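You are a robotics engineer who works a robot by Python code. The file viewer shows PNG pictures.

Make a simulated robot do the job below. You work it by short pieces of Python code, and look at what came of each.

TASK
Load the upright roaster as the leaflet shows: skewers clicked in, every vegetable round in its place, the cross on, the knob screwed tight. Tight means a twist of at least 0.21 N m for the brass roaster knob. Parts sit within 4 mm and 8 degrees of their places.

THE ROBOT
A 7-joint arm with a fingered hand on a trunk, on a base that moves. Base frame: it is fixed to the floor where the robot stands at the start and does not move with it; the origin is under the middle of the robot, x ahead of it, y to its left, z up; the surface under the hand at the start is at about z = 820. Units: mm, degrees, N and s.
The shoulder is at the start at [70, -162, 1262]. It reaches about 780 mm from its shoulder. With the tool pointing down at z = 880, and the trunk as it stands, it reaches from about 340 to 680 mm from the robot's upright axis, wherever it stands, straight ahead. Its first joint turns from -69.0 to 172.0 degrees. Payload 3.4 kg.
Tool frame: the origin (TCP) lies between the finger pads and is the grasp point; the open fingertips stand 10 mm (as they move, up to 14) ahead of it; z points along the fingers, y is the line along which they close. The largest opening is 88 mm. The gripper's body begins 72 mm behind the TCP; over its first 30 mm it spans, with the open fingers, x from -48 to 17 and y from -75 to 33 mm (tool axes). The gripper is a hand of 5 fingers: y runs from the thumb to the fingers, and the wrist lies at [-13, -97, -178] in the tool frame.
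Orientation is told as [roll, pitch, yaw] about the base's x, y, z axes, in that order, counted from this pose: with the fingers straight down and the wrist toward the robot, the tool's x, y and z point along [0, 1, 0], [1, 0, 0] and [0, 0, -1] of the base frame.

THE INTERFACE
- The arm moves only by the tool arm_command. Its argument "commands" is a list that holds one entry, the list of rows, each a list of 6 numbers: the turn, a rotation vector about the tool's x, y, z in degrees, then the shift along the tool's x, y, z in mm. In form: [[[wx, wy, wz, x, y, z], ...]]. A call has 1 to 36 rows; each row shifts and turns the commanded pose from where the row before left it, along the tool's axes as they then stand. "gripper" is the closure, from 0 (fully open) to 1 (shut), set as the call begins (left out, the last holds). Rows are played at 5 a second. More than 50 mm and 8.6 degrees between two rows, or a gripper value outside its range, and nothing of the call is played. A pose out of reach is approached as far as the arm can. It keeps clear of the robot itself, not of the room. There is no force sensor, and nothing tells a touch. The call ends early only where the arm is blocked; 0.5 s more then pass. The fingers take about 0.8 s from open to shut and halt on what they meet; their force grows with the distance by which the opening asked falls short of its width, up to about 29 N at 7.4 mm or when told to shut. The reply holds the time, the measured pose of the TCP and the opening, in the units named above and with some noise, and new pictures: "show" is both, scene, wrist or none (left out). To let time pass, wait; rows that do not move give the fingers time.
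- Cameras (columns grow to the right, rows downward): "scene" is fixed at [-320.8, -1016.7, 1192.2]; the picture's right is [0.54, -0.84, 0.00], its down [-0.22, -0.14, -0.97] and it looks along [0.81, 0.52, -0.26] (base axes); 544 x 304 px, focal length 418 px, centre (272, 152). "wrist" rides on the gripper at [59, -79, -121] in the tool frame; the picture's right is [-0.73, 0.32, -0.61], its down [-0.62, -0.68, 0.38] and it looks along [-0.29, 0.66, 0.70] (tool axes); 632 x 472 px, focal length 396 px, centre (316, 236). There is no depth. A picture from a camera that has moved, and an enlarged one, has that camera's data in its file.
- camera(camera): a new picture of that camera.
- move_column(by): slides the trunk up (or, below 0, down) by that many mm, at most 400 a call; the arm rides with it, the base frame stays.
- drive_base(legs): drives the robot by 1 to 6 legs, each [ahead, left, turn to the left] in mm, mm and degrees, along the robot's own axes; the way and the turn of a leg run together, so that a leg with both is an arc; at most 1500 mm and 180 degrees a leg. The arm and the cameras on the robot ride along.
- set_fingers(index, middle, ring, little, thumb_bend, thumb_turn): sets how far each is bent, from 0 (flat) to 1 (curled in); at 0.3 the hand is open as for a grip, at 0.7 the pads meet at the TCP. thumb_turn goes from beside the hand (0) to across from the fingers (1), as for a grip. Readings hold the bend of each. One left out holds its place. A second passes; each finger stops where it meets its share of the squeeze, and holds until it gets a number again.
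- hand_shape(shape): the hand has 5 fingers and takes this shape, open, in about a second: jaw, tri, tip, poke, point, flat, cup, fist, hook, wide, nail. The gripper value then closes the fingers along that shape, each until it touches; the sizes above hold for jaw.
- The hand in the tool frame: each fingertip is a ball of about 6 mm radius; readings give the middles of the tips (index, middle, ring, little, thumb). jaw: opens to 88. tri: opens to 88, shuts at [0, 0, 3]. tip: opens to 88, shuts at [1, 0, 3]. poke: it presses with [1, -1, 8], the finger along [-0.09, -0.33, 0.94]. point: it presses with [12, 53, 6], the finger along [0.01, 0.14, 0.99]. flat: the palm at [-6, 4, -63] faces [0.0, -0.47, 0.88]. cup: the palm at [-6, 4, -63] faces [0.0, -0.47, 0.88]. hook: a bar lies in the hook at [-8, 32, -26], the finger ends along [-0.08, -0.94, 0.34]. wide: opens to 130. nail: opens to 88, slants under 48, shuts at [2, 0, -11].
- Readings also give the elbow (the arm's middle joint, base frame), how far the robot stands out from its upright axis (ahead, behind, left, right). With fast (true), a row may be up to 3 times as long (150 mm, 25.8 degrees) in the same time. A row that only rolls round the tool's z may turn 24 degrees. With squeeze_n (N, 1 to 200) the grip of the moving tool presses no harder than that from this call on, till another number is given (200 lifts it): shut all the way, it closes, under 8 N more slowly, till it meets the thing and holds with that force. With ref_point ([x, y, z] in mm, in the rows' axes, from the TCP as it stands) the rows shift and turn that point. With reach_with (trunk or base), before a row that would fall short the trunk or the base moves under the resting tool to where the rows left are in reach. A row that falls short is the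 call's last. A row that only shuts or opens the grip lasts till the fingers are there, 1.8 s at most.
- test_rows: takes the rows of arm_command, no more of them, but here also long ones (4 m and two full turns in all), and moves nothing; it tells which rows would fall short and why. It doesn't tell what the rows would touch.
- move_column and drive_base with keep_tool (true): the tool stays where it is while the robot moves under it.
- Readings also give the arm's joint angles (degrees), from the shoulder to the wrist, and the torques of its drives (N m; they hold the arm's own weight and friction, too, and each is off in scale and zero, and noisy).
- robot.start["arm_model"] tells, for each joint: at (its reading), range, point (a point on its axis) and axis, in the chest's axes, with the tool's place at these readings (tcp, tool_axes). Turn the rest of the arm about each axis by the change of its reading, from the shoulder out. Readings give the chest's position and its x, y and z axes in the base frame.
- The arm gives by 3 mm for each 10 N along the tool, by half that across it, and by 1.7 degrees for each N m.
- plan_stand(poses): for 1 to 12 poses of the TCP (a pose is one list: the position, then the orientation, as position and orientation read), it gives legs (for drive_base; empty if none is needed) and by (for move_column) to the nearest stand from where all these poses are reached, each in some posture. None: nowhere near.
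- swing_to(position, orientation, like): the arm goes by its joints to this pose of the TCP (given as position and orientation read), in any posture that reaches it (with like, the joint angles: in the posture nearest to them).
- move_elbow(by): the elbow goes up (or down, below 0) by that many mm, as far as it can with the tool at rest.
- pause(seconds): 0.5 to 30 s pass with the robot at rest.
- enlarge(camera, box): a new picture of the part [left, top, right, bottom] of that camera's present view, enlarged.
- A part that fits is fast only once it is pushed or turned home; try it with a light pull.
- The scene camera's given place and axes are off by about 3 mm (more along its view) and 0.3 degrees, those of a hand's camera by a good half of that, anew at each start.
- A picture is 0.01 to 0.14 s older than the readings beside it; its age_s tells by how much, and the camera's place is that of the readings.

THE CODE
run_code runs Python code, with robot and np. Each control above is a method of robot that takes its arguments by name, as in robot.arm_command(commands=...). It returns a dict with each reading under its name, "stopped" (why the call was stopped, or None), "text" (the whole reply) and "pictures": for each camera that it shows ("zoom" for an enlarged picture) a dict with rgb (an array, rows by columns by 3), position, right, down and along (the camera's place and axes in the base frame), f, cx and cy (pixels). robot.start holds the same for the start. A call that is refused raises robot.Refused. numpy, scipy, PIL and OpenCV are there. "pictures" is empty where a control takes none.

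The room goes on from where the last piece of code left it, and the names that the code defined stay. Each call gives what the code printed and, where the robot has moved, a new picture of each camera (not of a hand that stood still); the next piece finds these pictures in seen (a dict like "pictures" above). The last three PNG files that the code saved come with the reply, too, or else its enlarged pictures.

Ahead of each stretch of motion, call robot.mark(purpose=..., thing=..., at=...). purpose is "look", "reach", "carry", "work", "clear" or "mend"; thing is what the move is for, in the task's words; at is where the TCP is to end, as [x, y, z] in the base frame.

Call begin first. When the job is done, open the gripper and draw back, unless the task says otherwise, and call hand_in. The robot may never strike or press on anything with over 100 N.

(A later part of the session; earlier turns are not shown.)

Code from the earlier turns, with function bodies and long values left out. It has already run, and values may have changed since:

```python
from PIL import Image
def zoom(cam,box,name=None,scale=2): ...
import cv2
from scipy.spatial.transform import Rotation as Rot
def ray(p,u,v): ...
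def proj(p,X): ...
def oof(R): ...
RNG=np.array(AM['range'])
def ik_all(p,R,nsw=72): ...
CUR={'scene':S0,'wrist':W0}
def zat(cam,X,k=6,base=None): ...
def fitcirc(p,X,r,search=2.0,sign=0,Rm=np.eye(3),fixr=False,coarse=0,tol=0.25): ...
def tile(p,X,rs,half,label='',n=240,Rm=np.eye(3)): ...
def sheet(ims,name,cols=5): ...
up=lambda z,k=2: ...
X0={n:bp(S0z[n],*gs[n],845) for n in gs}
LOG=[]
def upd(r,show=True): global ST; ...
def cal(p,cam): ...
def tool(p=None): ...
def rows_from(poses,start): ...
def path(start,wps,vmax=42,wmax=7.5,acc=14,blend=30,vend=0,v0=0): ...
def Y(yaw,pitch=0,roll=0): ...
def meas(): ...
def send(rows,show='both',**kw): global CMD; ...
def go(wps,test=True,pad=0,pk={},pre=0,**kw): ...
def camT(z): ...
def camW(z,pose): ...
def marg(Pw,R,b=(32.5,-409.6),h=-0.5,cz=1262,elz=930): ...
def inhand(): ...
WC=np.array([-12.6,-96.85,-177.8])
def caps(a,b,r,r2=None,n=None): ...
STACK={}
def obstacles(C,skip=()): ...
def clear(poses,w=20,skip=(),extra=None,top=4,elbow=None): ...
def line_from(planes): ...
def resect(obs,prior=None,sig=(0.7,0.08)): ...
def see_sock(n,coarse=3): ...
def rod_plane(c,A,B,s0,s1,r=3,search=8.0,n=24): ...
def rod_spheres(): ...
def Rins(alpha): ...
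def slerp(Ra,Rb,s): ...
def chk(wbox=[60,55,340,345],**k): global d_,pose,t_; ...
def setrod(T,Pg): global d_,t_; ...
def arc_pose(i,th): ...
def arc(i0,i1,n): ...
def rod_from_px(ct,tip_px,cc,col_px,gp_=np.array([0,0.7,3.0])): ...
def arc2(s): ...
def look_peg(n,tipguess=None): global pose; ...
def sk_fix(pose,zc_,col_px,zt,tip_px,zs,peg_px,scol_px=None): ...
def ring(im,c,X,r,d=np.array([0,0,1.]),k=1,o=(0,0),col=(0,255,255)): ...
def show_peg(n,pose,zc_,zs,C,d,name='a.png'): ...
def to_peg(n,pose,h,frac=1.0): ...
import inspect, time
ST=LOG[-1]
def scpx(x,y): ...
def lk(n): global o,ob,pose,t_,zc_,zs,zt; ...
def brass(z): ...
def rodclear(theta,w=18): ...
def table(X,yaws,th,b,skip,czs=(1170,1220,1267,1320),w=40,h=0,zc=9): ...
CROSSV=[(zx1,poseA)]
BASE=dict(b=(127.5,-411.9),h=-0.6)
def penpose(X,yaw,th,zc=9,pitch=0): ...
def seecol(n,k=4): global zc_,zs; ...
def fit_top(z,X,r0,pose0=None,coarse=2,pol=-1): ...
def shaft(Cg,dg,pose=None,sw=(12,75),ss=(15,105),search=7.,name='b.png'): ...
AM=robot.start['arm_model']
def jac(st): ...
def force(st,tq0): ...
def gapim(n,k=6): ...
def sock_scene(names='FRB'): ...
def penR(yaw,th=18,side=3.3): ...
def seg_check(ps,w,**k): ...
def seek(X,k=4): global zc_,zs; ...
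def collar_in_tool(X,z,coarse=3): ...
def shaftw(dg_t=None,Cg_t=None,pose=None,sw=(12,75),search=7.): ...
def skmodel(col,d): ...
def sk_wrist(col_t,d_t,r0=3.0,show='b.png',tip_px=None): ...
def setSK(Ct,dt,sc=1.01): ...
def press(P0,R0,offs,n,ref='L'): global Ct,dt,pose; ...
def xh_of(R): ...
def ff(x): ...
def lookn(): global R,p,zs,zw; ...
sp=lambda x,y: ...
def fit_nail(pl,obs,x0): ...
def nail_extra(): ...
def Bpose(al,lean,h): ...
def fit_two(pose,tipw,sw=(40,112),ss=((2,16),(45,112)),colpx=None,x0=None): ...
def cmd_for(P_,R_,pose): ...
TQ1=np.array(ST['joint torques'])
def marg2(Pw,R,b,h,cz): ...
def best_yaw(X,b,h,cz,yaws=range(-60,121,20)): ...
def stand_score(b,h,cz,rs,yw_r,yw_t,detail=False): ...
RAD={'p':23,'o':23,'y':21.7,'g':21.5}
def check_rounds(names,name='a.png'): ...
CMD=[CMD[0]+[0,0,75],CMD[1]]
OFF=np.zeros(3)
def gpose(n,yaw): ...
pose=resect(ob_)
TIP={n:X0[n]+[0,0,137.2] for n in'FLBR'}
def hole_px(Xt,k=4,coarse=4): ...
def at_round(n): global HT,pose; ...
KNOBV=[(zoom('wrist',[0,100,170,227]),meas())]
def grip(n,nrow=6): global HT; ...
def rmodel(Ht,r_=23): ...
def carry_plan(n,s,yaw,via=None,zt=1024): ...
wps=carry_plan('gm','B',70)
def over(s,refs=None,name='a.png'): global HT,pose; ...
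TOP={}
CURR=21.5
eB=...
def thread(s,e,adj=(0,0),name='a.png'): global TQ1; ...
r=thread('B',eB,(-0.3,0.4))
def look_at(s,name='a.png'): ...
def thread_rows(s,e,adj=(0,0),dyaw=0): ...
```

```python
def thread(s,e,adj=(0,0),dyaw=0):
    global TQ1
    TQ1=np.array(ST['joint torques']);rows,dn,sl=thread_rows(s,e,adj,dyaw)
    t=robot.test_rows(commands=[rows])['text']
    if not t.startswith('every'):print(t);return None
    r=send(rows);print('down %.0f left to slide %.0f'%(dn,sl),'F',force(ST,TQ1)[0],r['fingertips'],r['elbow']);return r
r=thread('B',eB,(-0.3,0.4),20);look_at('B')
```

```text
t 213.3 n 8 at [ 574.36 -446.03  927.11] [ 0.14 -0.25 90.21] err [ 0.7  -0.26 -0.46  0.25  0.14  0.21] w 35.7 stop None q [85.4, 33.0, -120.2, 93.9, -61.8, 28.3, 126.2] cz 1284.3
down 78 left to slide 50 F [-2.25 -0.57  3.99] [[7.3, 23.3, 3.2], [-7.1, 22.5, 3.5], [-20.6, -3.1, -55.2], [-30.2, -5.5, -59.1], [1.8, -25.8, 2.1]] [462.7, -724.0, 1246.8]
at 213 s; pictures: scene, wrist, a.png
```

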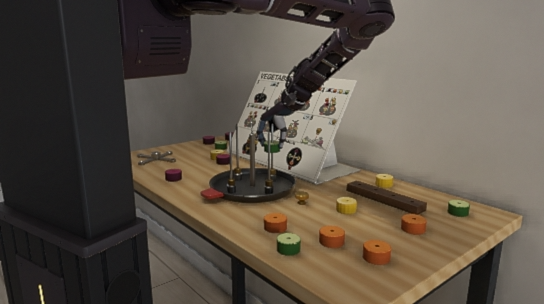

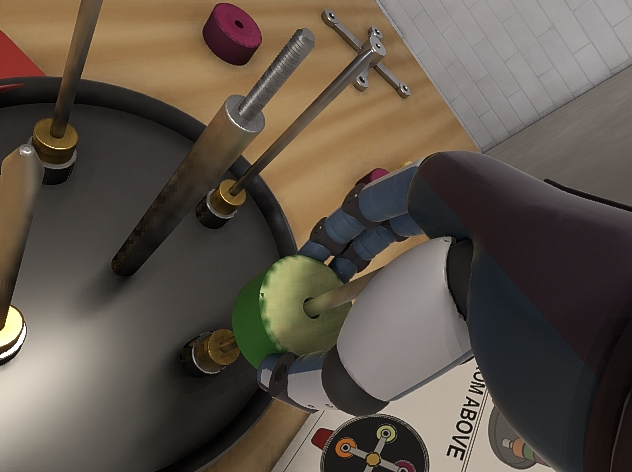

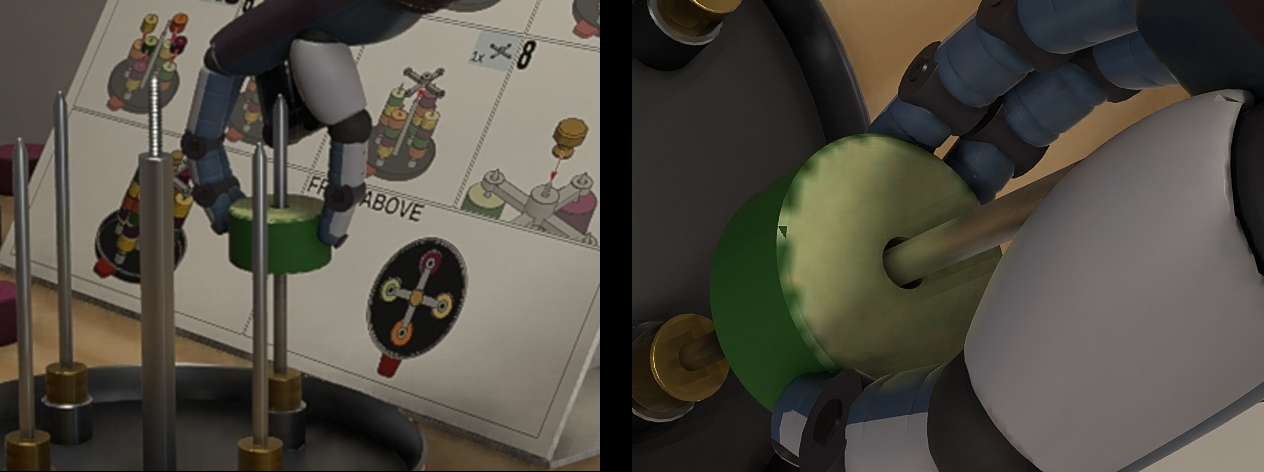

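```python
def release(s,n,g=0.36):
    robot.mark(purpose='clear',thing='vegetable round',at=(CMD[0]+[0,0,90]).round().tolist())
    r=send([[0]*6],gripper=g);STACK[s]=STACK.get(s,0)+1;TOP[s]=n[0];look_at(s);return r
r=release('B','gm')
for nm,yaw in(('ym',50),):
    Pg,Rg=gpose(nm,yaw);m=marg(Pg+[0,0,90],Rg,cz=1284,**BASE);print(m)
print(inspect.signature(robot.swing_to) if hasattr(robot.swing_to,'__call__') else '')
```

```text
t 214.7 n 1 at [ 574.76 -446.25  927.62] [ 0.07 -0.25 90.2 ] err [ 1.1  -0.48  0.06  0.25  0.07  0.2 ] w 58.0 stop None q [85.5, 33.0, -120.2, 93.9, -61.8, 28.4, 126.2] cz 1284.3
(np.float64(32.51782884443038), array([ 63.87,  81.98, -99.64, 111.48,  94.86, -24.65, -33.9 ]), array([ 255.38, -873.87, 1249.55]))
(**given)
at 215 s; pictures: scene, wrist, a.png
```

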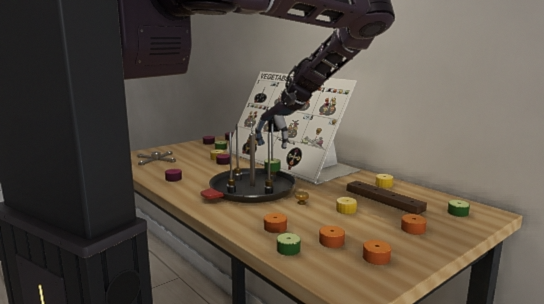

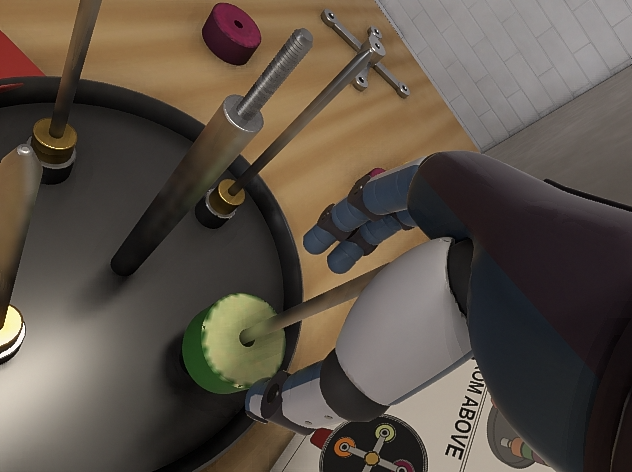

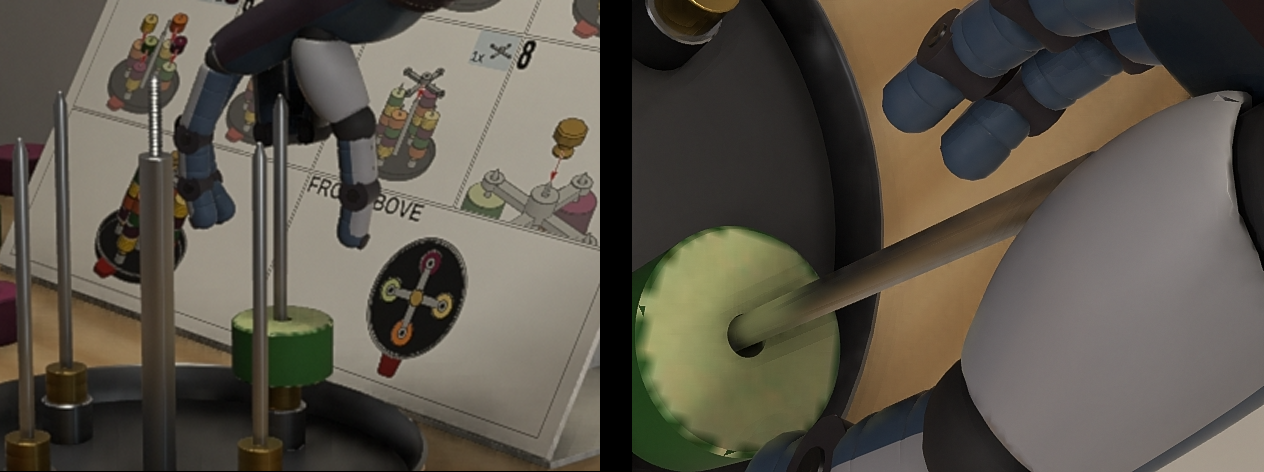

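```python
def fkw(q,st=None):
    st=st or ST;P=[np.array(x,float) for x in AM['point']];A=[np.array(x,float) for x in AM['axis']];T=np.array(AM['tcp'],float);Rt=np.array(AM['tool_axes'],float).T
    for i in range(7):
        Rr=Rot.from_rotvec(A[i]/np.linalg.norm(A[i])*np.radians(q[i]-AM['at'][i]))
        for j in range(i+1,7):P[j]=P[i]+Rr.apply(P[j]-P[i]);A[j]=Rr.apply(A[j])
        T=P[i]+Rr.apply(T-P[i]);Rt=Rr.as_matrix()@Rt
    Cx=np.array(st['chest axes']).T;c=np.array(st['chest position']);return Cx@T+c,Cx@Rt,Cx@P[3]+c
def iks(Pw,R,n=72):
    Cx=np.array(ST['chest axes']).T;o=ik_all(Cx.T@(Pw-np.array(ST['chest position'])),Cx.T@R,n);return o[0],o[1]@Cx.T+ST['chest position']
def nearest(Pw,R,q):
    Q,el=iks(Pw,R,180);ok=(np.minimum(Q-RNG[:,0],RNG[:,1]-Q).min(1)>0);d=np.where(ok,np.linalg.norm(Q-q,axis=1),1e9);return Q[d.argmin()],el[d.argmin()]
q0=np.array(ST['joint angles']);print(fkw(q0)[0],ST['position'])
PA=np.array([575,-500,1010.]);RA_=Y(80)
qA,elA=nearest(PA,RA_,q0);print(qA.round(),elA.round())
Pg,Rg=gpose('ym',50);PBs=Pg+[0,0,70]
Q,el=iks(PBs,Rg);m=np.minimum(Q-RNG[:,0],RNG[:,1]-Q).min(1)
for i in np.where((m>20)&(Q[:,5]<0)&(el[:,1]<-600))[0][::2]:
    ps=[fkw(qA+(Q[i]-qA)*s)[:2] for s in np.linspace(0,1,40)];P_=np.array([a for a,b in ps]);line=PA+(PBs-PA)*np.linspace(0,1,40)[:,None]
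    print(Q[i].round(),el[i].round(),round(m[i]),'dev',np.linalg.norm(P_-line,axis=1).max().round(),'minz',P_[:,2].min().round(),[(k,v[0]) for k,v in clear(ps,58,top=2)])
```

```text
[ 574.75 -444.28  928.2 ] [574.7, -446.8, 928.4]
[ 100.   46. -124.  107.  -65.   30.  140.] [ 426. -781. 1308.]
[  76.   79. -117.  109.   98.  -18.  -36.] [ 273. -872. 1252.] 30 dev 99.0 minz 908.0 [('skB', 21.8), ('ym', 55.6)]
[ 36.  79. -71. 109.  91. -27. -34.] [ 250. -872. 1222.] 35 dev 120.0 minz 908.0 [('skB', 21.8), ('leaflet', 45.7)]
[  9.  75. -38. 109.  86. -36. -35.] [ 230. -867. 1191.] 35 dev 143.0 minz 908.0 [('skB', 21.8), ('leaflet', 34.7)]
[ -3.  68. -20. 109.  82. -44. -36.] [ 214. -857. 1160.] 35 dev 168.0 minz 908.0 [('skB', 21.8), ('leaflet', 23.9)]
[ -7.  61. -10. 109.  79. -53. -38.] [ 201. -841. 1128.] 28 dev 194.0 minz 908.0 [('leaflet', 15.2), ('skB', 21.8)]
at 215 s; pictures: none, as the robot has not moved
```

```python
r=go([(np.r_[CMD[0][:2],1008],CMD[1],30,10),(PA+[0,0,4],RA_)],gripper=0.3)
robot.mark(purpose='reach',thing='yellow vegetable round',at=Pg.round().tolist())
qT,_=nearest(PBs,Rg,np.array([55,80,-93,109,95,-22,-35.]));q0=np.array(ST['joint angles'])
ps=[fkw(q0+(qT-q0)*s)[:2] for s in np.linspace(0,1,40)];c=clear(ps,60,top=3);print(qT.round(),c)
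if c[0][1][0]>12:
    r=upd(robot.swing_to(position=PBs.tolist(),orientation=list(map(float,oof(Rg))),like=qT.tolist()));print(r['elbow'])
    CMD=[PBs.copy(),Rg.copy()]
```

```text
t 216.7 n 7 at [ 574.14 -499.63 1014.41] [ 0.13 -0.38 80.24] err [-0.86  0.37  0.41  0.4   0.07  0.24] w 62.2 stop None q [101.1, 45.1, -124.6, 106.9, -63.3, 29.7, 139.0] cz 1284.3
[ 57.  80. -95. 109.  94. -23. -35.] [('skB', (25.4, 0, (7, 36, 3))), ('leaflet', (50.8, 26, (-7, 36, 3))), ('ym', (55.8, 39, (-7, 36, 3)))]
t 220.0 pos [503.9, -690.5, 909.0] ori [0.0, 0.0, 49.9] w 62.3 stop None q [53.8, 79.7, -90.9, 109.6, 91.4, -23.9, -32.2] chest [127.3, -414.5, 1282.8]
[256.7, -873.3, 1233.2]
at 220 s; pictures: scene, wrist
```

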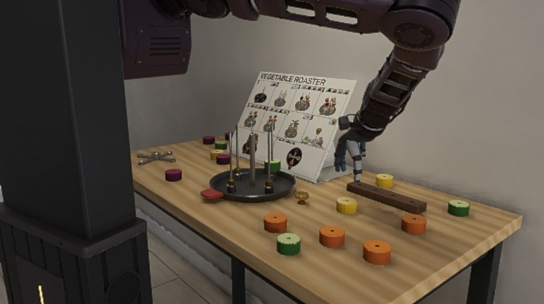

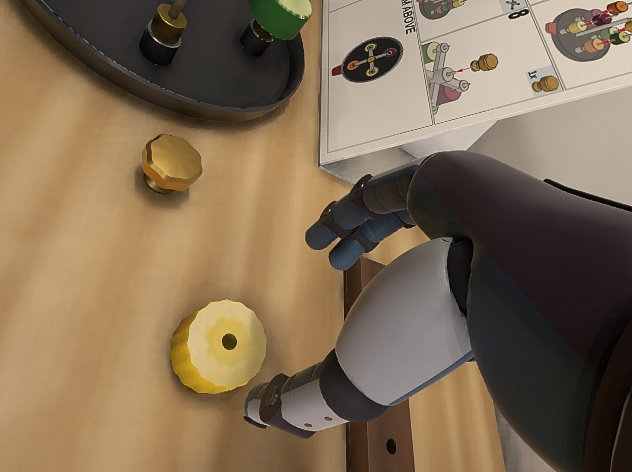

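```python
KNOBV.append((zat('wrist',X0['knob']-[0,0,8],6,cal(CUR['wrist'],'wrist')),meas()))
r=go([(Pg,Rg,22)],pk=dict(acc=10))
t1=at_round('ym')
if np.abs(HT[:2]).max()<4:
    robot.mark(purpose='carry',thing='yellow vegetable round',at=(TIP['F']-[0,0,52]).round().tolist())
    t2=grip('ym');sheet([t1,t2],'a.png');CURR=RAD['y']
    wps=carry_plan('ym','F',90);ps=path(CMD,wps)
    tail=[(ps[-1][0]-[0,0,z_],ps[-1][1]) for z_ in(20,40,60,78)]
    print(len(ps),robot.test_rows(commands=[rows_from(ps+tail,CMD)])['text']);print(clear(tail,58,skip=('skF',)))
```

```text
t 221.5 n 6 at [ 503.49 -691.37  840.93] [ 0.05 -0.03 49.93] err [-0.68 -0.9   1.53  0.05  0.02 -0.07] w 62.3 stop None q [45.5, 71.8, -91.5, 98.1, 99.1, -16.4, -44.4] cz 1282.8
ym hole in tool [ 0.29  1.63 -3.97] r 4.20 e 0.04
t 223.4 n 7 at [ 505.09 -689.5   839.  ] [-0.02  0.01 49.93] err [-0.13 -0.27 -0.41 -0.02 -0.01 -0.07] w 37.2 stop None q [45.7, 71.6, -91.6, 98.1, 98.4, -16.4, -43.7] cz 1282.8
[[8.6, 22.8, 3.2], [-7.2, 22.9, 2.8], [-21.0, -6.2, -49.8], [-29.8, -7.5, -55.4], [0.2, -28.8, 1.9]] hole [-0.25  0.06 -3.97] r 4.23 e 0.04
[('skF', (8.7, 41, (4, -14, 14))), ('skR', (20.1, 28, (-12, 8, 14))), ('post', (34.0, 36, (-15, 0, 14))), ('table', (49.8, 0, (14, 0, 14))), ('knob', (59.4, 3, (11, 8, 14)))]
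13 every row is in reach
fingertips at the last pose, as now bent (base frame): [[439.0, -385.0, 926.0], [454.0, -385.0, 927.0], [468.0, -414.0, 980.0], [477.0, -415.0, 985.0], [447.0, -436.0, 928.0]]
[('post', (21.2, 3, (-28, -14, -83))), ('skL', (44.7, 3, (-35, 16, -57))), ('skR', (45.1, 3, (-12, -47, -112))), ('sockF', (79.9, 3, (-7, 35, 3)))]
at 223 s; pictures: scene, wrist, a.png
```

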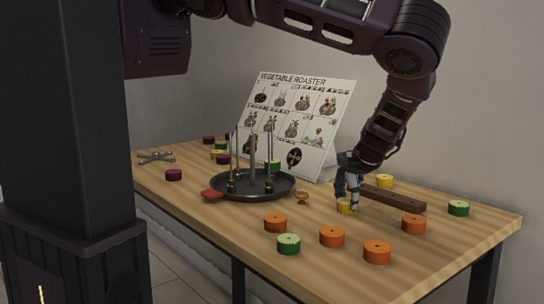

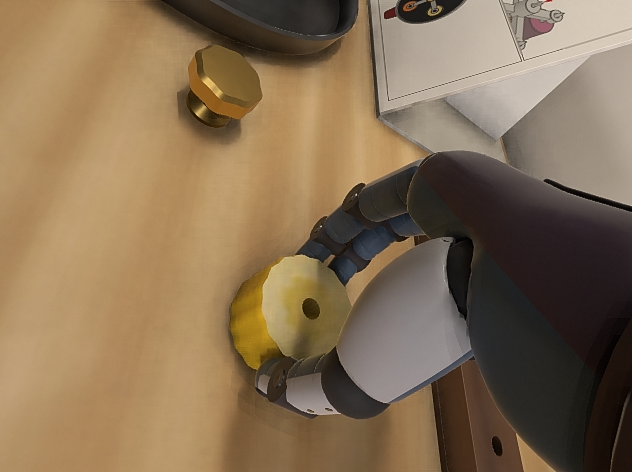

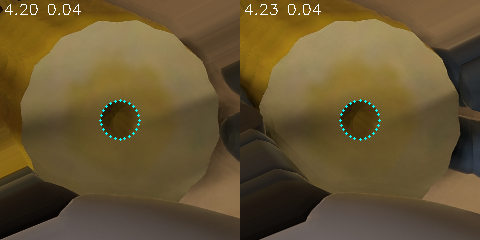

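```python
def refz(n):
    global HT
    zs_=[LOG[-1]['position'][2],LOG[-2]['position'][2],tool()[0][2],CMD[0][2],CMD[0][2]]
    zt=-(X0[n][2]-np.mean(zs_));o_=camT(CUR['wrist'])['position'];HT=o_+(HT-o_)*(zt-o_[2])/(HT[2]-o_[2]);print('hole',HT)
refz('ym');wps=carry_plan('ym','F',90)
r=go(wps)
if r:
    print(r['fingertips'],r['elbow']);e=over('F',['p1','L'])
```

```text
hole [ 0.45 -0.87 -5.35]
[('skF', (8.7, 42, (5, -15, 12))), ('skR', (21.4, 28, (-11, 7, 12))), ('post', (34.4, 37, (-14, 0, 12))), ('table', (50.6, 0, (15, 0, 12))), ('knob', (60.5, 3, (12, 7, 12)))]
t 226.4 n 13 at [ 447.93 -406.04 1006.57] [-0.09 -0.16 89.84] err [-0.09  0.72  0.36  0.16 -0.09 -0.16] w 36.7 stop None q [68.3, 42.1, -87.8, 131.4, 71.1, -54.3, -2.2] cz 1279.5
[[6.8, 22.7, 2.6], [-7.2, 22.9, 2.8], [-20.8, -3.7, -55.5], [-30.5, -3.8, -60.0], [0.0, -27.6, 2.1]] [423.8, -765.4, 1190.7]
resect [ 0.03 -0.03 -0.03 -0.   -0.   -0.  ] res [-0.    0.03]
hole in tool [ 0.48 -0.94 -5.35] r 4.04 bottom-tip [-0.06  0.67  6.33]
at 226 s; pictures: scene, wrist, a.png
```

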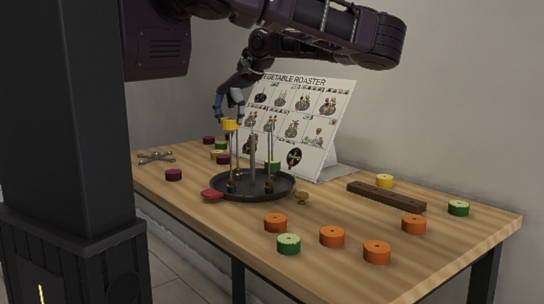

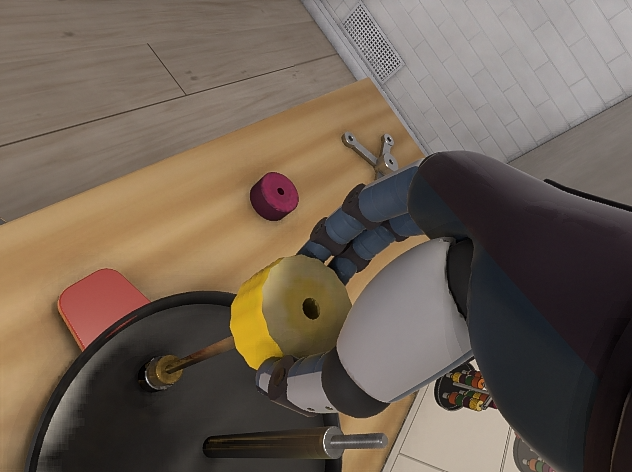

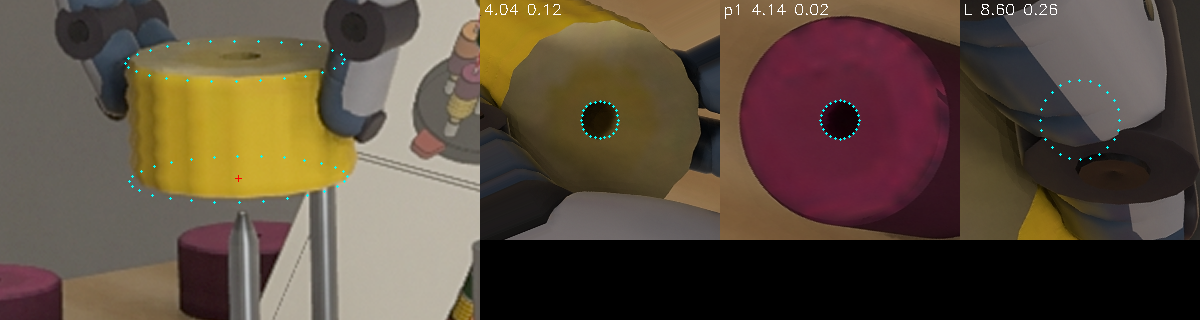

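```python
r=thread('F',e,(-0.4,0.6))
zw=zoom('wrist',[200,200,460,394]);Image.fromarray(zw['rgb']).save('b.png')
z,px,X,r_,ee,t=hole_px(HT,coarse=2);print(X)
```

```text
t 228.4 n 8 at [ 447.82 -408.28  927.86] [-0.12 -0.25 89.82] err [ 0.14 -1.44 -0.03  0.25 -0.12 -0.18] w 36.7 stop None q [59.4, 40.9, -93.5, 122.9, 62.2, -46.6, -7.9] cz 1280.2
down 78 left to slide 50 F [-1.46 -0.54  0.38] [[6.8, 22.7, 2.6], [-7.2, 22.9, 2.8], [-20.8, -3.7, -55.5], [-30.5, -3.8, -60.0], [0.0, -27.6, 2.1]] [410.4, -756.8, 1152.5]
[ 0.39 -0.65 -5.35]
at 228 s; pictures: scene, wrist, b.png
```

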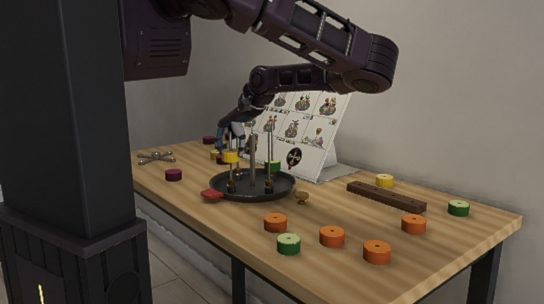

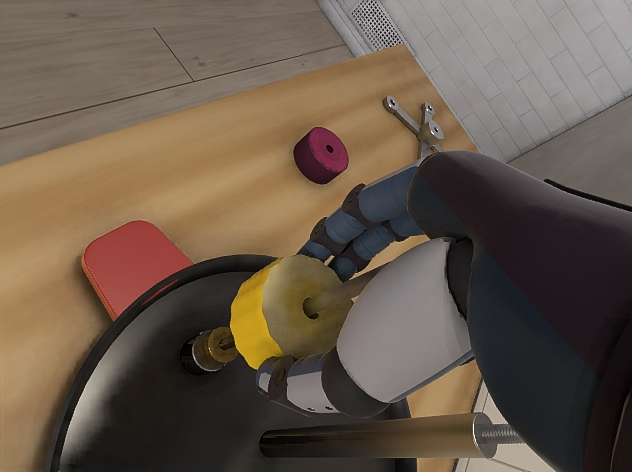

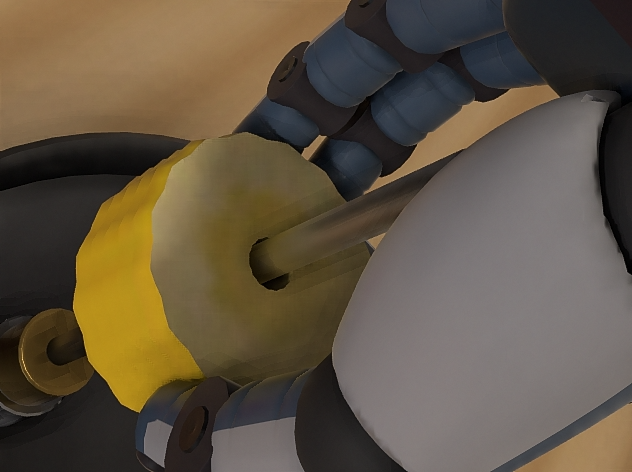

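```python
r=release('F','ym')
def reach_plan(n,yaw,via=None,zt=1016,far=0.4):
    Pg,Rg=gpose(n,yaw);P0=CMD[0];u=(Pg-P0)*[1,1,0];L=np.linalg.norm(u);u/=L
    wps=[(np.r_[P0[:2],zt],CMD[1],34,18)]
    if via is None:wps+=[(np.r_[(P0+u*min(L*far,130))[:2],zt],slerp(CMD[1],Rg,0.35),None,45)]
    else:wps+=[(np.array(v,float),slerp(CMD[1],Rg,k),None,50) for v,k in via]
    wps+=[(Pg+OFF+[0,0,62]-u*3,Rg,None,30),(Pg+OFF,Rg,20)]
    print(clear(path(CMD,wps,vmax=8,wmax=1.5)[8:],60,top=5));ps=path(CMD,wps)
    print(len(ps),robot.test_rows(commands=[rows_from(ps,CMD)])['text'].split('\n')[0]);return wps,Pg
wps,Pg=reach_plan('p1',80);check_rounds(['p1','od'],'b.png')
```

```text
t 230.3 n 1 at [ 447.92 -407.57  926.47] [-0.14 -0.24 89.85] err [ 0.24 -0.73 -1.42  0.24 -0.14 -0.15] w 55.7 stop None q [59.3, 40.8, -93.5, 122.8, 62.1, -46.5, -7.9] cz 1280.2
[('p1', (7.6, 27, (0, -36, 2))), ('table', (9.9, 27, (7, 36, 3))), ('skF', (27.5, 0, (0, -36, 2))), ('post', (64.6, 0, (0, -36, 2))), ('skL', (67.5, 27, (-12, -96, -177)))]
13 every row is in reach
at 230 s; pictures: scene, wrist, a.png, b.png
```

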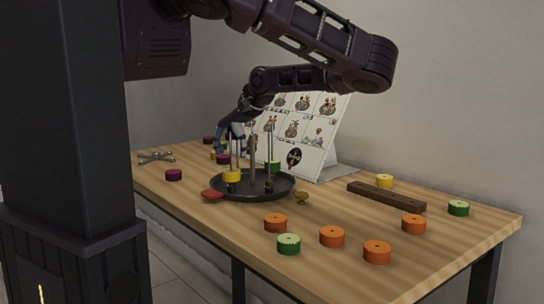

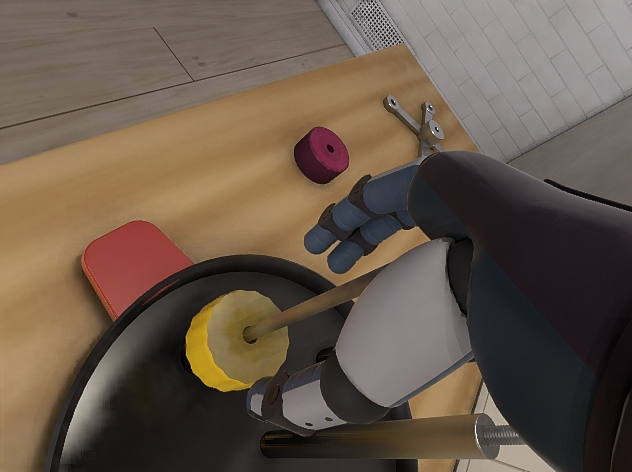

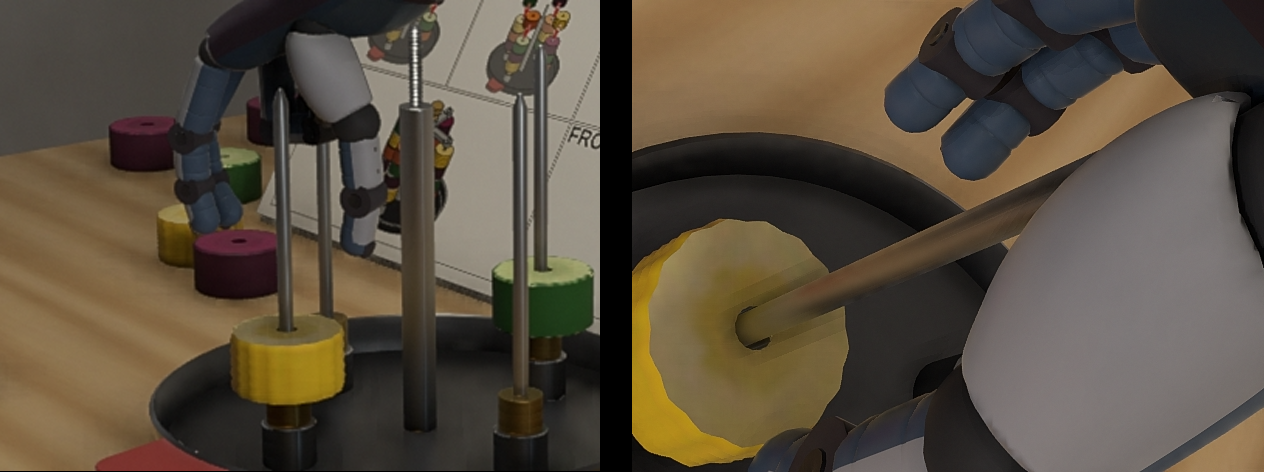

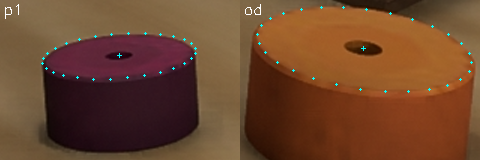

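```python
def track(ps,q=None):
    q=np.array(ST['joint angles']) if q is None else q;out=[]
    for P_,R_ in ps:
        try:q,el=nearest(P_,R_,q)
        except Exception:el=out[-1][1] if out else np.array(ST['elbow'])
        out.append((q,el))
    return out
def arm_clear(ps,drop=60):
    best=(1e9,)
    for i,((P_,R_),(q,el)) in enumerate(zip(ps,track(ps))):
        F_=np.array(caps(P_+R_@WC,el-[0,0,drop],44,52))
        for k,d in obstacles(F_[:,:3]).items():
            m=(d-F_[:,3]).min()
            if m<best[0]:best=(round(float(m)),k,i,el.round())
    return best
ps=path(CMD,wps);print(arm_clear(ps,0),arm_clear(ps,80));print(track(ps)[-1])
for yw in(50,65,80):
    P_,R_=gpose('p1',yw);Q,el=iks(P_,R_);ok=(np.minimum(Q-RNG[:,0],RNG[:,1]-Q).min(1)>0)&(Q[:,5]<0)&(el[:,1]<-400);print(yw,el[ok][:,2].min().round(),el[ok][:,2].max().round())
```

```text
(11, 'skF', 12, array([ 426., -556., 1073.])) (-21, 'skF', 12, array([ 426., -556., 1073.]))
(array([ 48.6 ,   1.64, -96.96,  86.79,  40.05, -45.37,  14.29]), array([ 425.87, -556.48, 1073.36]))
50 984.0 1215.0
65 986.0 1230.0
80 990.0 1224.0
at 230 s; pictures: none, as the robot has not moved
```

```python
for yw in(25,35,45,55):
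    wps,Pg=reach_plan('p1',yw);ps=path(CMD,wps);print(yw,arm_clear(ps,0),arm_clear(ps,80),track(ps)[-1][0].round())
```

```text
[('p1', (7.6, 40, (0, -36, 2))), ('table', (9.9, 40, (7, 36, 3))), ('skF', (26.1, 0, (0, -36, 2))), ('post', (63.1, 0, (0, -36, 2))), ('skL', (72.0, 0, (-7, 36, 3)))]
16 every row is in reach
25 (52, 'skF', 15, array([ 445., -486., 1118.])) (6, 'skF', 15, array([ 445., -486., 1118.])) [  60.  -12. -119.   89.   20.  -74.  102.]
[('p1', (7.6, 34, (0, -36, 2))), ('table', (9.9, 34, (7, 36, 3))), ('skF', (26.1, 0, (0, -36, 2))), ('post', (64.2, 0, (0, -36, 2))), ('skL', (73.7, 0, (-7, 36, 3)))]
15 every row is in reach
35 (29, 'skF', 14, array([ 413., -525., 1065.])) (2, 'skF', 14, array([ 413., -525., 1065.])) [  46.   -4. -104.   91.   10.  -71.   75.]
[('p1', (7.6, 29, (0, -36, 2))), ('table', (9.9, 29, (7, 36, 3))), ('skF', (26.7, 0, (0, -36, 2))), ('post', (66.2, 0, (0, -36, 2))), ('skL', (75.5, 0, (-35, 15, -36)))]
13 every row is in reach
45 (23, 'skF', 12, array([ 397., -542., 1047.])) (3, 'skF', 11, array([ 401., -542., 1050.])) [ 41.  -1. -96.  92.  11. -66.  58.]
[('p1', (7.6, 28, (0, -36, 2))), ('table', (9.9, 28, (7, 36, 3))), ('skF', (27.2, 0, (0, -36, 2))), ('post', (66.3, 0, (0, -36, 2))), ('skL', (76.1, 0, (-35, 15, -36)))]
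13 every row is in reach
55 (17, 'skF', 12, array([ 394., -551., 1043.])) (-1, 'skF', 11, array([ 397., -552., 1046.])) [ 40.   1. -92.  91.  16. -60.  43.]
at 230 s; pictures: scene, wrist
```

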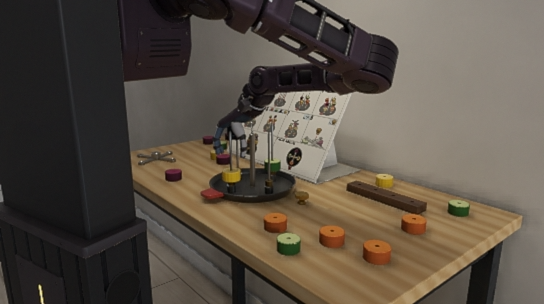

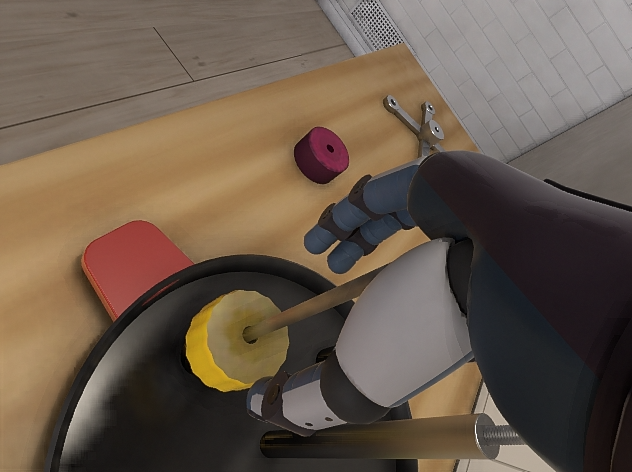

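```python
Q,el=iks(*CMD,180);ok=(np.minimum(Q-RNG[:,0],RNG[:,1]-Q).min(1)>0)&(Q[:,5]<0)&(el[:,1]<-400)
for zt in(1200,1250,1300,1340):
    i=np.where(ok)[0][np.abs(el[ok][:,2]-zt).argmin()];q=Q[i]
    for yw in(50,65,80):
        Pg,Rg=gpose('p1',yw);P0=CMD[0];u=(Pg-P0)*[1,1,0];L=np.linalg.norm(u);u/=L
        w_=[(np.r_[P0[:2],1016],CMD[1],34,18),(np.r_[(P0+u*80)[:2],1016],slerp(CMD[1],Rg,0.35),None,45),(Pg+[0,0,62],Rg,None,30),(Pg,Rg,20)]
        ps=path(CMD,w_);tr=track(ps,q);F_=np.array(caps(Pg+Rg@WC,tr[-1][1],44,52));print(el[i].round(),q.round(),yw,tr[-1][1].round(),round((obstacles(F_[:,:3])['skF']-F_[:,3]).min()))
```

```text
[ 440. -747. 1202.] [  75.   38. -112.  123.   60.  -34.    2.] 50 [ 427. -540. 1076.] 23
[ 440. -747. 1202.] [  75.   38. -112.  123.   60.  -34.    2.] 65 [ 438. -548. 1089.] 20
[ 440. -747. 1202.] [  75.   38. -112.  123.   60.  -34.    2.] 80 [ 454. -546. 1111.] 23
[ 464. -724. 1248.] [  87.   33. -128.  123.   52.  -23.   17.] 50 [ 441. -532. 1096.] 29
[ 464. -724. 1248.] [  87.   33. -128.  123.   52.  -23.   17.] 65 [ 455. -538. 1114.] 28
[ 464. -724. 1248.] [  87.   33. -128.  123.   52.  -23.   17.] 80 [ 469. -531. 1141.] 35
[ 487. -678. 1300.] [  98.   22. -144.  123.   15.  -13.   62.] 50 [ 471. -489. 1167.] 56
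[ 487. -678. 1300.] [  98.   22. -144.  123.   15.  -13.   62.] 65 [ 478. -495. 1179.] 51
[ 487. -678. 1300.] [  98.   22. -144.  123.   15.  -13.   62.] 80 [ 482. -480. 1206.] 55
[ 490. -666. 1310.] [ 100.   20. -147.  123.    0.  -13.   79.] 50 [ 472. -459. 1200.] 69
[ 490. -666. 1310.] [ 100.   20. -147.  123.    0.  -13.   79.] 65 [ 479. -474. 1202.] 58
[ 490. -666. 1310.] [ 100.   20. -147.  123.    0.  -13.   79.] 80 [ 481. -476. 1210.] 56
at 230 s; pictures: none, as the robot has not moved
```

```python
wps,Pg=reach_plan('p1',65);Rg=Y(65)
robot.mark(purpose='reach',thing='purple vegetable round',at=Pg.round().tolist())
r=go(wps[:-1],gripper=0.3);print(r['elbow'],track(path([CMD[0],CMD[1]],[(Pg,Rg)]))[-1])
ps=path(CMD,[(Pg,Rg,22)]);print(arm_clear(ps,0),arm_clear(ps,30))
```

```text
[('p1', (7.6, 28, (0, -36, 2))), ('table', (9.9, 28, (7, 36, 3))), ('skF', (27.1, 0, (0, -36, 2))), ('post', (65.3, 0, (0, -36, 2))), ('skL', (76.4, 0, (-34, 10, -36)))]
13 every row is in reach
t 232.9 n 11 at [ 450.69 -205.97  903.34] [ 0.07  0.12 64.94] err [ 0.13  0.27  1.93 -0.08  0.12 -0.06] w 60.2 stop None q [50.0, 2.3, -92.0, 100.7, 29.1, -63.1, 36.6] cz 1282.2
[433.8, -561.9, 1083.0] (array([ 43.92,   2.11, -95.07,  90.69,  23.84, -53.23,  34.31]), array([ 410.07, -555.56, 1057.95]))
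(12, 'skF', 4, array([ 405., -556., 1054.])) (1, 'skF', 4, array([ 405., -556., 1054.]))
at 233 s; pictures: scene, wrist
```

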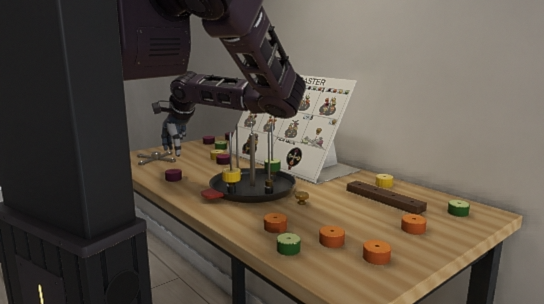

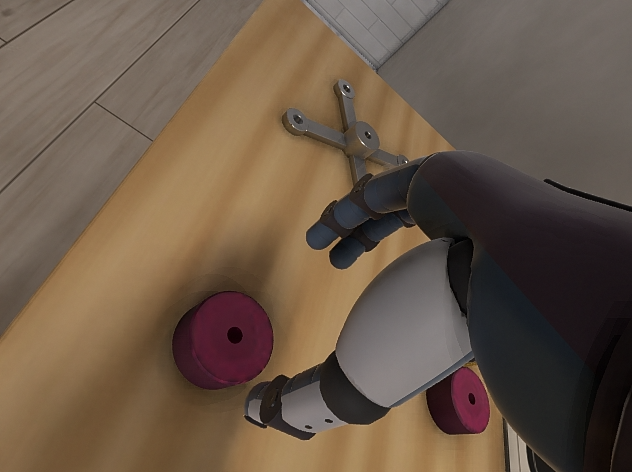

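```python
p,R=meas();z,px,X,r_,ee,t=hole_px(R.T@(X0['p1']-p));poseX=resect([(z,px,X0['p1'],1.5)])
CROSSV.append((zoom('wrist',[270,70,420,182]),poseX))
r=upd(robot.move_elbow(by=110));print(r['elbow'])
ps=path(CMD,[(Pg,Rg,22)]);c=arm_clear(ps,0);print(c)
if c[0]>25:
    r=go([(Pg,Rg,22)],pk=dict(acc=10));print(r['elbow'])
    t1=at_round('p1')
    if np.abs(HT[:2]).max()<4:
        robot.mark(purpose='carry',thing='purple vegetable round',at=(TIP['L']-[0,0,52]).round().tolist())
        t2=grip('p1');refz('p1');sheet([t1,t2],'a.png');CURR=RAD['p']
        wps=carry_plan('p1','L',80);ps=path(CMD,wps)
        tail=[(ps[-1][0]-[0,0,z_],ps[-1][1]) for z_ in(20,40,60,78)]
        print(len(ps),robot.test_rows(commands=[rows_from(ps+tail,CMD)])['text']);print(clear(tail,58,skip=('skL',)),arm_clear(ps+tail,0))
```

```text
resect [ 0.09  0.14  0.08  0.   -0.   -0.  ] res [ 0.05 -0.05]
t 234.1 pos [451.5, -206.0, 902.4] ori [0.0, 0.0, 64.8] w 60.2 stop None q [75.3, -4.6, -118.3, 100.8, 31.6, -47.1, 68.9] chest [128.2, -411.8, 1282.3]
[488.9, -527.8, 1190.9]
(37, 'skF', 4, array([ 469., -524., 1140.]))
t 235.5 n 5 at [ 449.84 -203.31  839.72] [ 0.12  0.17 64.9 ] err [-0.77 -0.07  0.31 -0.1   0.18 -0.1 ] w 60.2 stop None q [57.5, -1.8, -110.9, 89.6, 26.1, -46.5, 52.9] cz 1283.0
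[448.5, -539.1, 1113.6]
p1 hole in tool [ 0.13 -0.38 -5.19] r 4.18 e 0.02
t 237.8 n 7 at [ 449.87 -203.96  839.78] [ 0.05  0.1  64.88] err [-0.73 -0.31  0.36 -0.06  0.09 -0.12] w 38.0 stop None q [57.4, -1.7, -110.9, 89.8, 25.9, -46.6, 53.0] cz 1283.0
[[7.4, 25.7, 3.2], [-7.3, 25.3, 3.6], [-21.6, -6.2, -53.3], [-30.1, -6.9, -58.2], [0.3, -26.2, 1.8]] hole [ 0.12  0.17 -5.19] r 4.17 e 0.02
hole [ 0.11  0.2  -5.16]
[('skL', (8.7, 31, (15, 0, 12))), ('post', (27.7, 31, (0, -31, -3))), ('table', (53.3, 0, (15, 0, 12))), ('skB', (66.6, 31, (0, -29, 2))), ('skF', (68.4, 31, (12, -8, 12)))]
11 every row is in reach
fingertips at the last pose, as now bent (base frame): [[528.0, -339.0, 926.0], [542.0, -341.0, 926.0], [550.0, -374.0, 982.0], [559.0, -377.0, 987.0], [526.0, -390.0, 927.0]]
[('post', (11.3, 3, (1, -37, -36))), ('skB', (46.2, 3, (-26, -32, -92))), ('skF', (59.4, 3, (62, -85, -128))), ('skR', (70.6, 3, (-12, -60, -129)))] (30, 'skF', 0, array([ 452., -543., 1109.]))
at 238 s; pictures: scene, wrist, a.png
```

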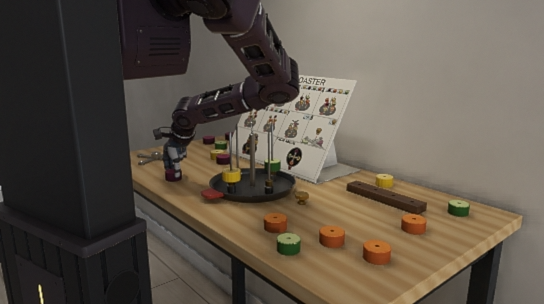

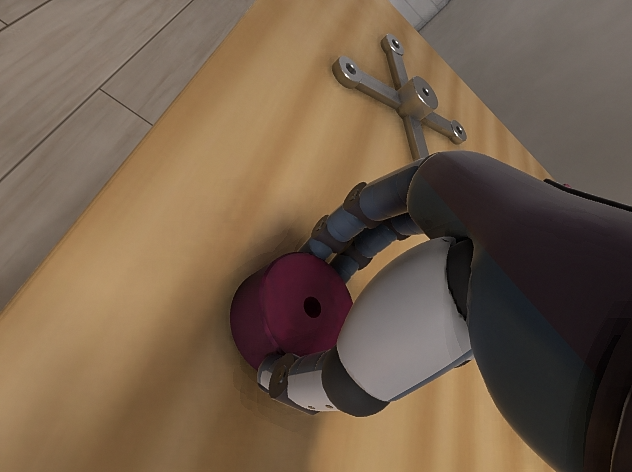

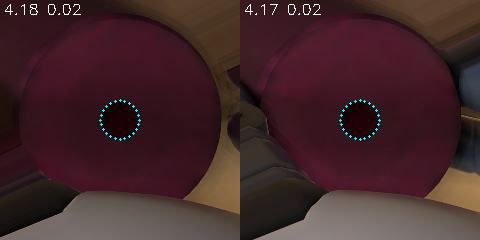

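```python
def plan_and_go(n,s,yaw,refs,**k):
    global e
    wps=carry_plan(n,s,yaw,**k);ps=path(CMD,wps)
    dn=min(78,TIP[s][2]+6-(X0[s][2]+15.1+24*STACK.get(s,0)+1))
    tail=[(ps[-1][0]-[0,0,dn*z_],ps[-1][1]) for z_ in(.25,.5,.75,1)]
    t=robot.test_rows(commands=[rows_from(ps+tail,CMD)])['text'].split('\n')[0];c=clear(tail,58,skip=('sk'+s,),top=2);ac=arm_clear(ps+tail,0);print(len(ps),t,c,ac)
    if t.startswith('every') and c[0][1][0]>8 and ac[0]>15:
        r=go(wps)
        if r:print(r['fingertips'],r['elbow']);e=over(s,refs)
    else:print('NOT MOVED')
plan_and_go('p1','L',98,['p2','yl'])
```

```text
[('skL', (8.7, 31, (-12, 9, 12))), ('post', (32.4, 31, (0, -31, -3))), ('table', (53.1, 0, (15, 0, 12))), ('skB', (60.9, 31, (0, -29, 2))), ('skF', (69.1, 31, (12, -8, 12)))]
11 every row is in reach [('post', (17.6, 3, (1, -37, -36))), ('skB', (42.7, 3, (-12, -47, -112)))] (30, 'skF', 0, array([ 452., -543., 1109.]))
t 240.4 n 11 at [ 531.72 -365.07 1006.  ] [ 0.08 -0.25 98.05] err [ 1.14 -0.49 -0.41  0.24  0.11  0.05] w 37.8 stop None q [88.6, 27.3, -108.3, 105.2, 102.7, -38.2, -31.0] cz 1284.0
[[7.9, 24.0, 2.5], [-7.3, 25.3, 3.6], [-21.4, -4.7, -54.6], [-31.9, -4.9, -59.5], [0.3, -26.2, 1.8]] [479.8, -696.4, 1268.1]
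resect [ 2.31  0.07  0.84  0.03 -0.07 -0.04] res [0.82 0.32]
hole in tool [ 0.05  0.   -5.16] r 4.15 bottom-tip [ 3.52 -0.52  6.44]
at 240 s; pictures: scene, wrist, a.png
```

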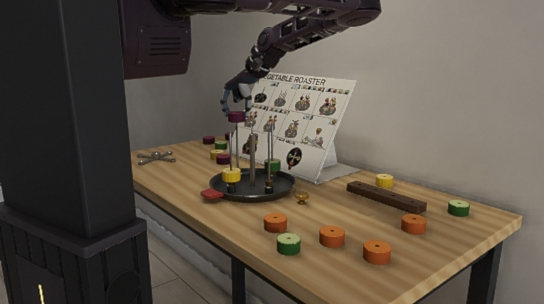

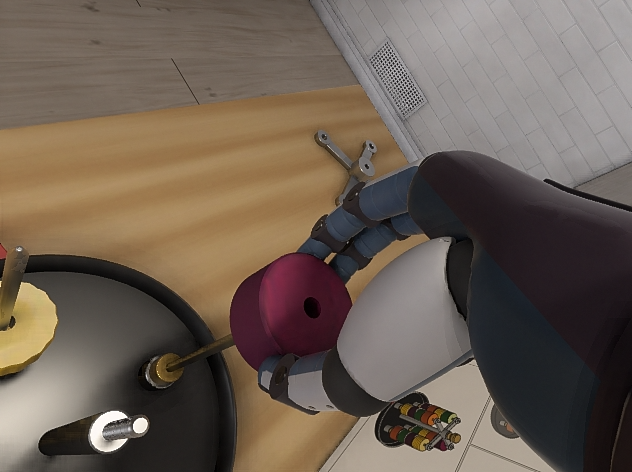

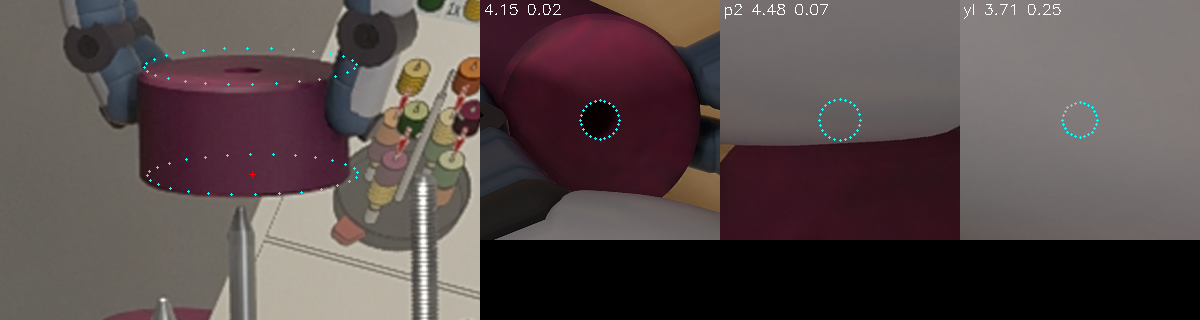

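```python
X0['sh']=np.r_[X0['tip'][:2],964.9]
def over(s,refs=(),name='a.png'):
    global HT,pose
    z,px,X,r_,e,t=hole_px(HT,coarse=3);o_,d_=ray(camT(z),*px);HT=o_+d_*(HT[2]-o_[2])/d_[2]
    p,R=meas();base=camW(CUR['wrist'],(p,R));obs=[];ts=[t]
    cands=[('sh',X0['sh'],6.4,-1)]+[(k,X0[k]+[0,0,15.1],8.8,-1) for k in 'FLBR' if not STACK.get(k) and k==s]+[(k,X0[k],4.17,1) for k in refs]
    for k,X_,r0,sg in cands:
        zz=zat('wrist',X_,5,base)
        if zz is None:continue
        c=camW(zz,(p,R));cc,rr,ee=fitcirc(c,X_,r0,0.9,sg,coarse=2.5);good=ee<0.1 and abs(rr-r0)<0.25
        ts.append(tile(c,cc,rr,16,'%s %.2f %.2f %s'%(k,rr,ee,'ok' if good else 'NO')))
        if good:obs.append((zz,proj(c,cc),X_,2.0))
    pose=resect(obs) if obs else (p,R);p,R=pose
    Hb=p+R@(HT+[0,0,24])
    zs=zat('scene',TIP[s]+[0,0,10],6);c=cal(zs,'scene');o=(proj(c,TIP[s]+[0,0,10])*2-[240,160]).astype(int).clip(0);im=up(zs,2)[o[1]:o[1]+320,o[0]:o[0]+480].copy();im=np.clip(im.astype(float)**0.8*3.4,0,255).astype(np.uint8)
    print('hole in tool',HT,'r %.2f'%r_,'bottom-tip',Hb-TIP[s])
    ring(im,c,Hb,CURR,R[:,2],2,o);ring(im,c,Hb+[0,0,24],CURR,R[:,2],2,o);cv2.drawMarker(im,tuple(int(round(v)) for v in proj(c,Hb)*2-o),(255,0,0),0,7)
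    top=np.zeros((320,240*len(ts),3),np.uint8);top[:240]=np.hstack(ts);Image.fromarray(np.hstack([im,top])).save(name)
    return Hb-TIP[s]
e=over('L')
```

```text
resect [ 0.07  0.38  0.25  0.03 -0.    0.  ] res [-0.11  0.11  0.4  -0.34]
hole in tool [ 0.04  0.   -5.16] r 4.15 bottom-tip [ 1.28 -0.2   5.85]
at 240 s; pictures: a.png
```

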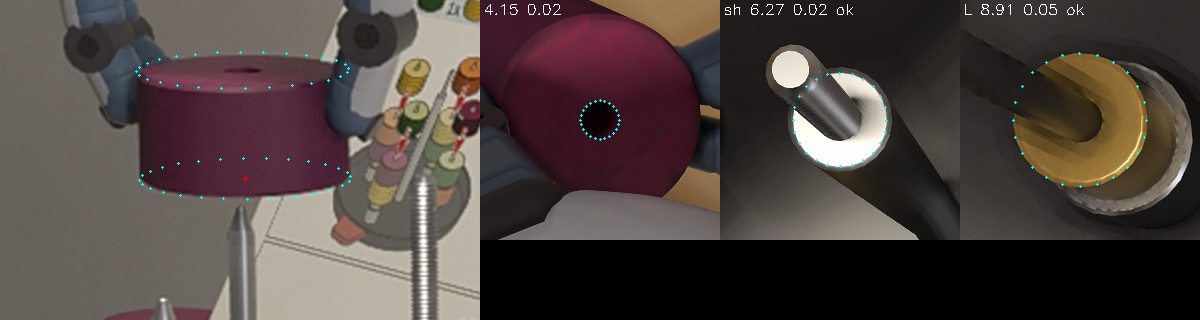

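```python
def thread_release(s,n,e,adj=(0,0)):
    h0=HT.copy();r=thread(s,e,adj)
    if r is None:return False
    z,px,X,r_,ee,t=hole_px(HT,coarse=1.5)
    zw=zoom('wrist',[200,200,460,394]);Image.fromarray(zw['rgb']).save('b.png')
    err=np.array(r['position'])-CMD[0]
    if np.linalg.norm(X-h0)<2 and abs(err[2])<3 and r['stopped'] is None:release(s,n);return True
    print('CHECK',X-h0,err);return False
if thread_release('L','p1',e):
    wps,Pg=reach_plan('od',30,via=[((505,-560,1018),0.45)]);print(arm_clear(path(CMD,wps),0));check_rounds(['od','oc'],'c.png')
```

```text
t 242.4 n 8 at [ 530.21 -364.51  929.7 ] [ 0.11 -0.27 97.97] err [ 0.91 -0.13  1.14  0.25  0.14 -0.03] w 37.7 stop None q [79.4, 24.7, -111.7, 98.2, 98.4, -32.7, -35.9] cz 1283.5
down 78 left to slide 50 F [-0.98  0.74  0.17] [[7.9, 24.0, 2.5], [-7.3, 25.3, 3.6], [-21.2, -4.1, -54.2], [-31.9, -4.9, -59.5], [0.3, -26.2, 1.8]] [479.0, -682.8, 1219.0]
t 243.7 n 1 at [ 530.51 -364.82  929.42] [ 0.09 -0.27 97.96] err [ 1.2  -0.43  0.86  0.25  0.13 -0.04] w 57.1 stop None q [79.3, 24.7, -111.7, 98.1, 98.4, -32.7, -36.0] cz 1283.5
[('od', (7.4, 59, (0, -36, 2))), ('table', (9.9, 60, (7, 36, 3))), ('post', (10.3, 7, (7, 36, 3))), ('skL', (26.7, 0, (-7, 36, 3))), ('skR', (32.5, 15, (7, 36, 3)))]
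19 every row is in reach
(82, 'post', 0, array([ 480., -683., 1226.]))
at 244 s; pictures: scene, wrist, b.png, a.png, c.png
```

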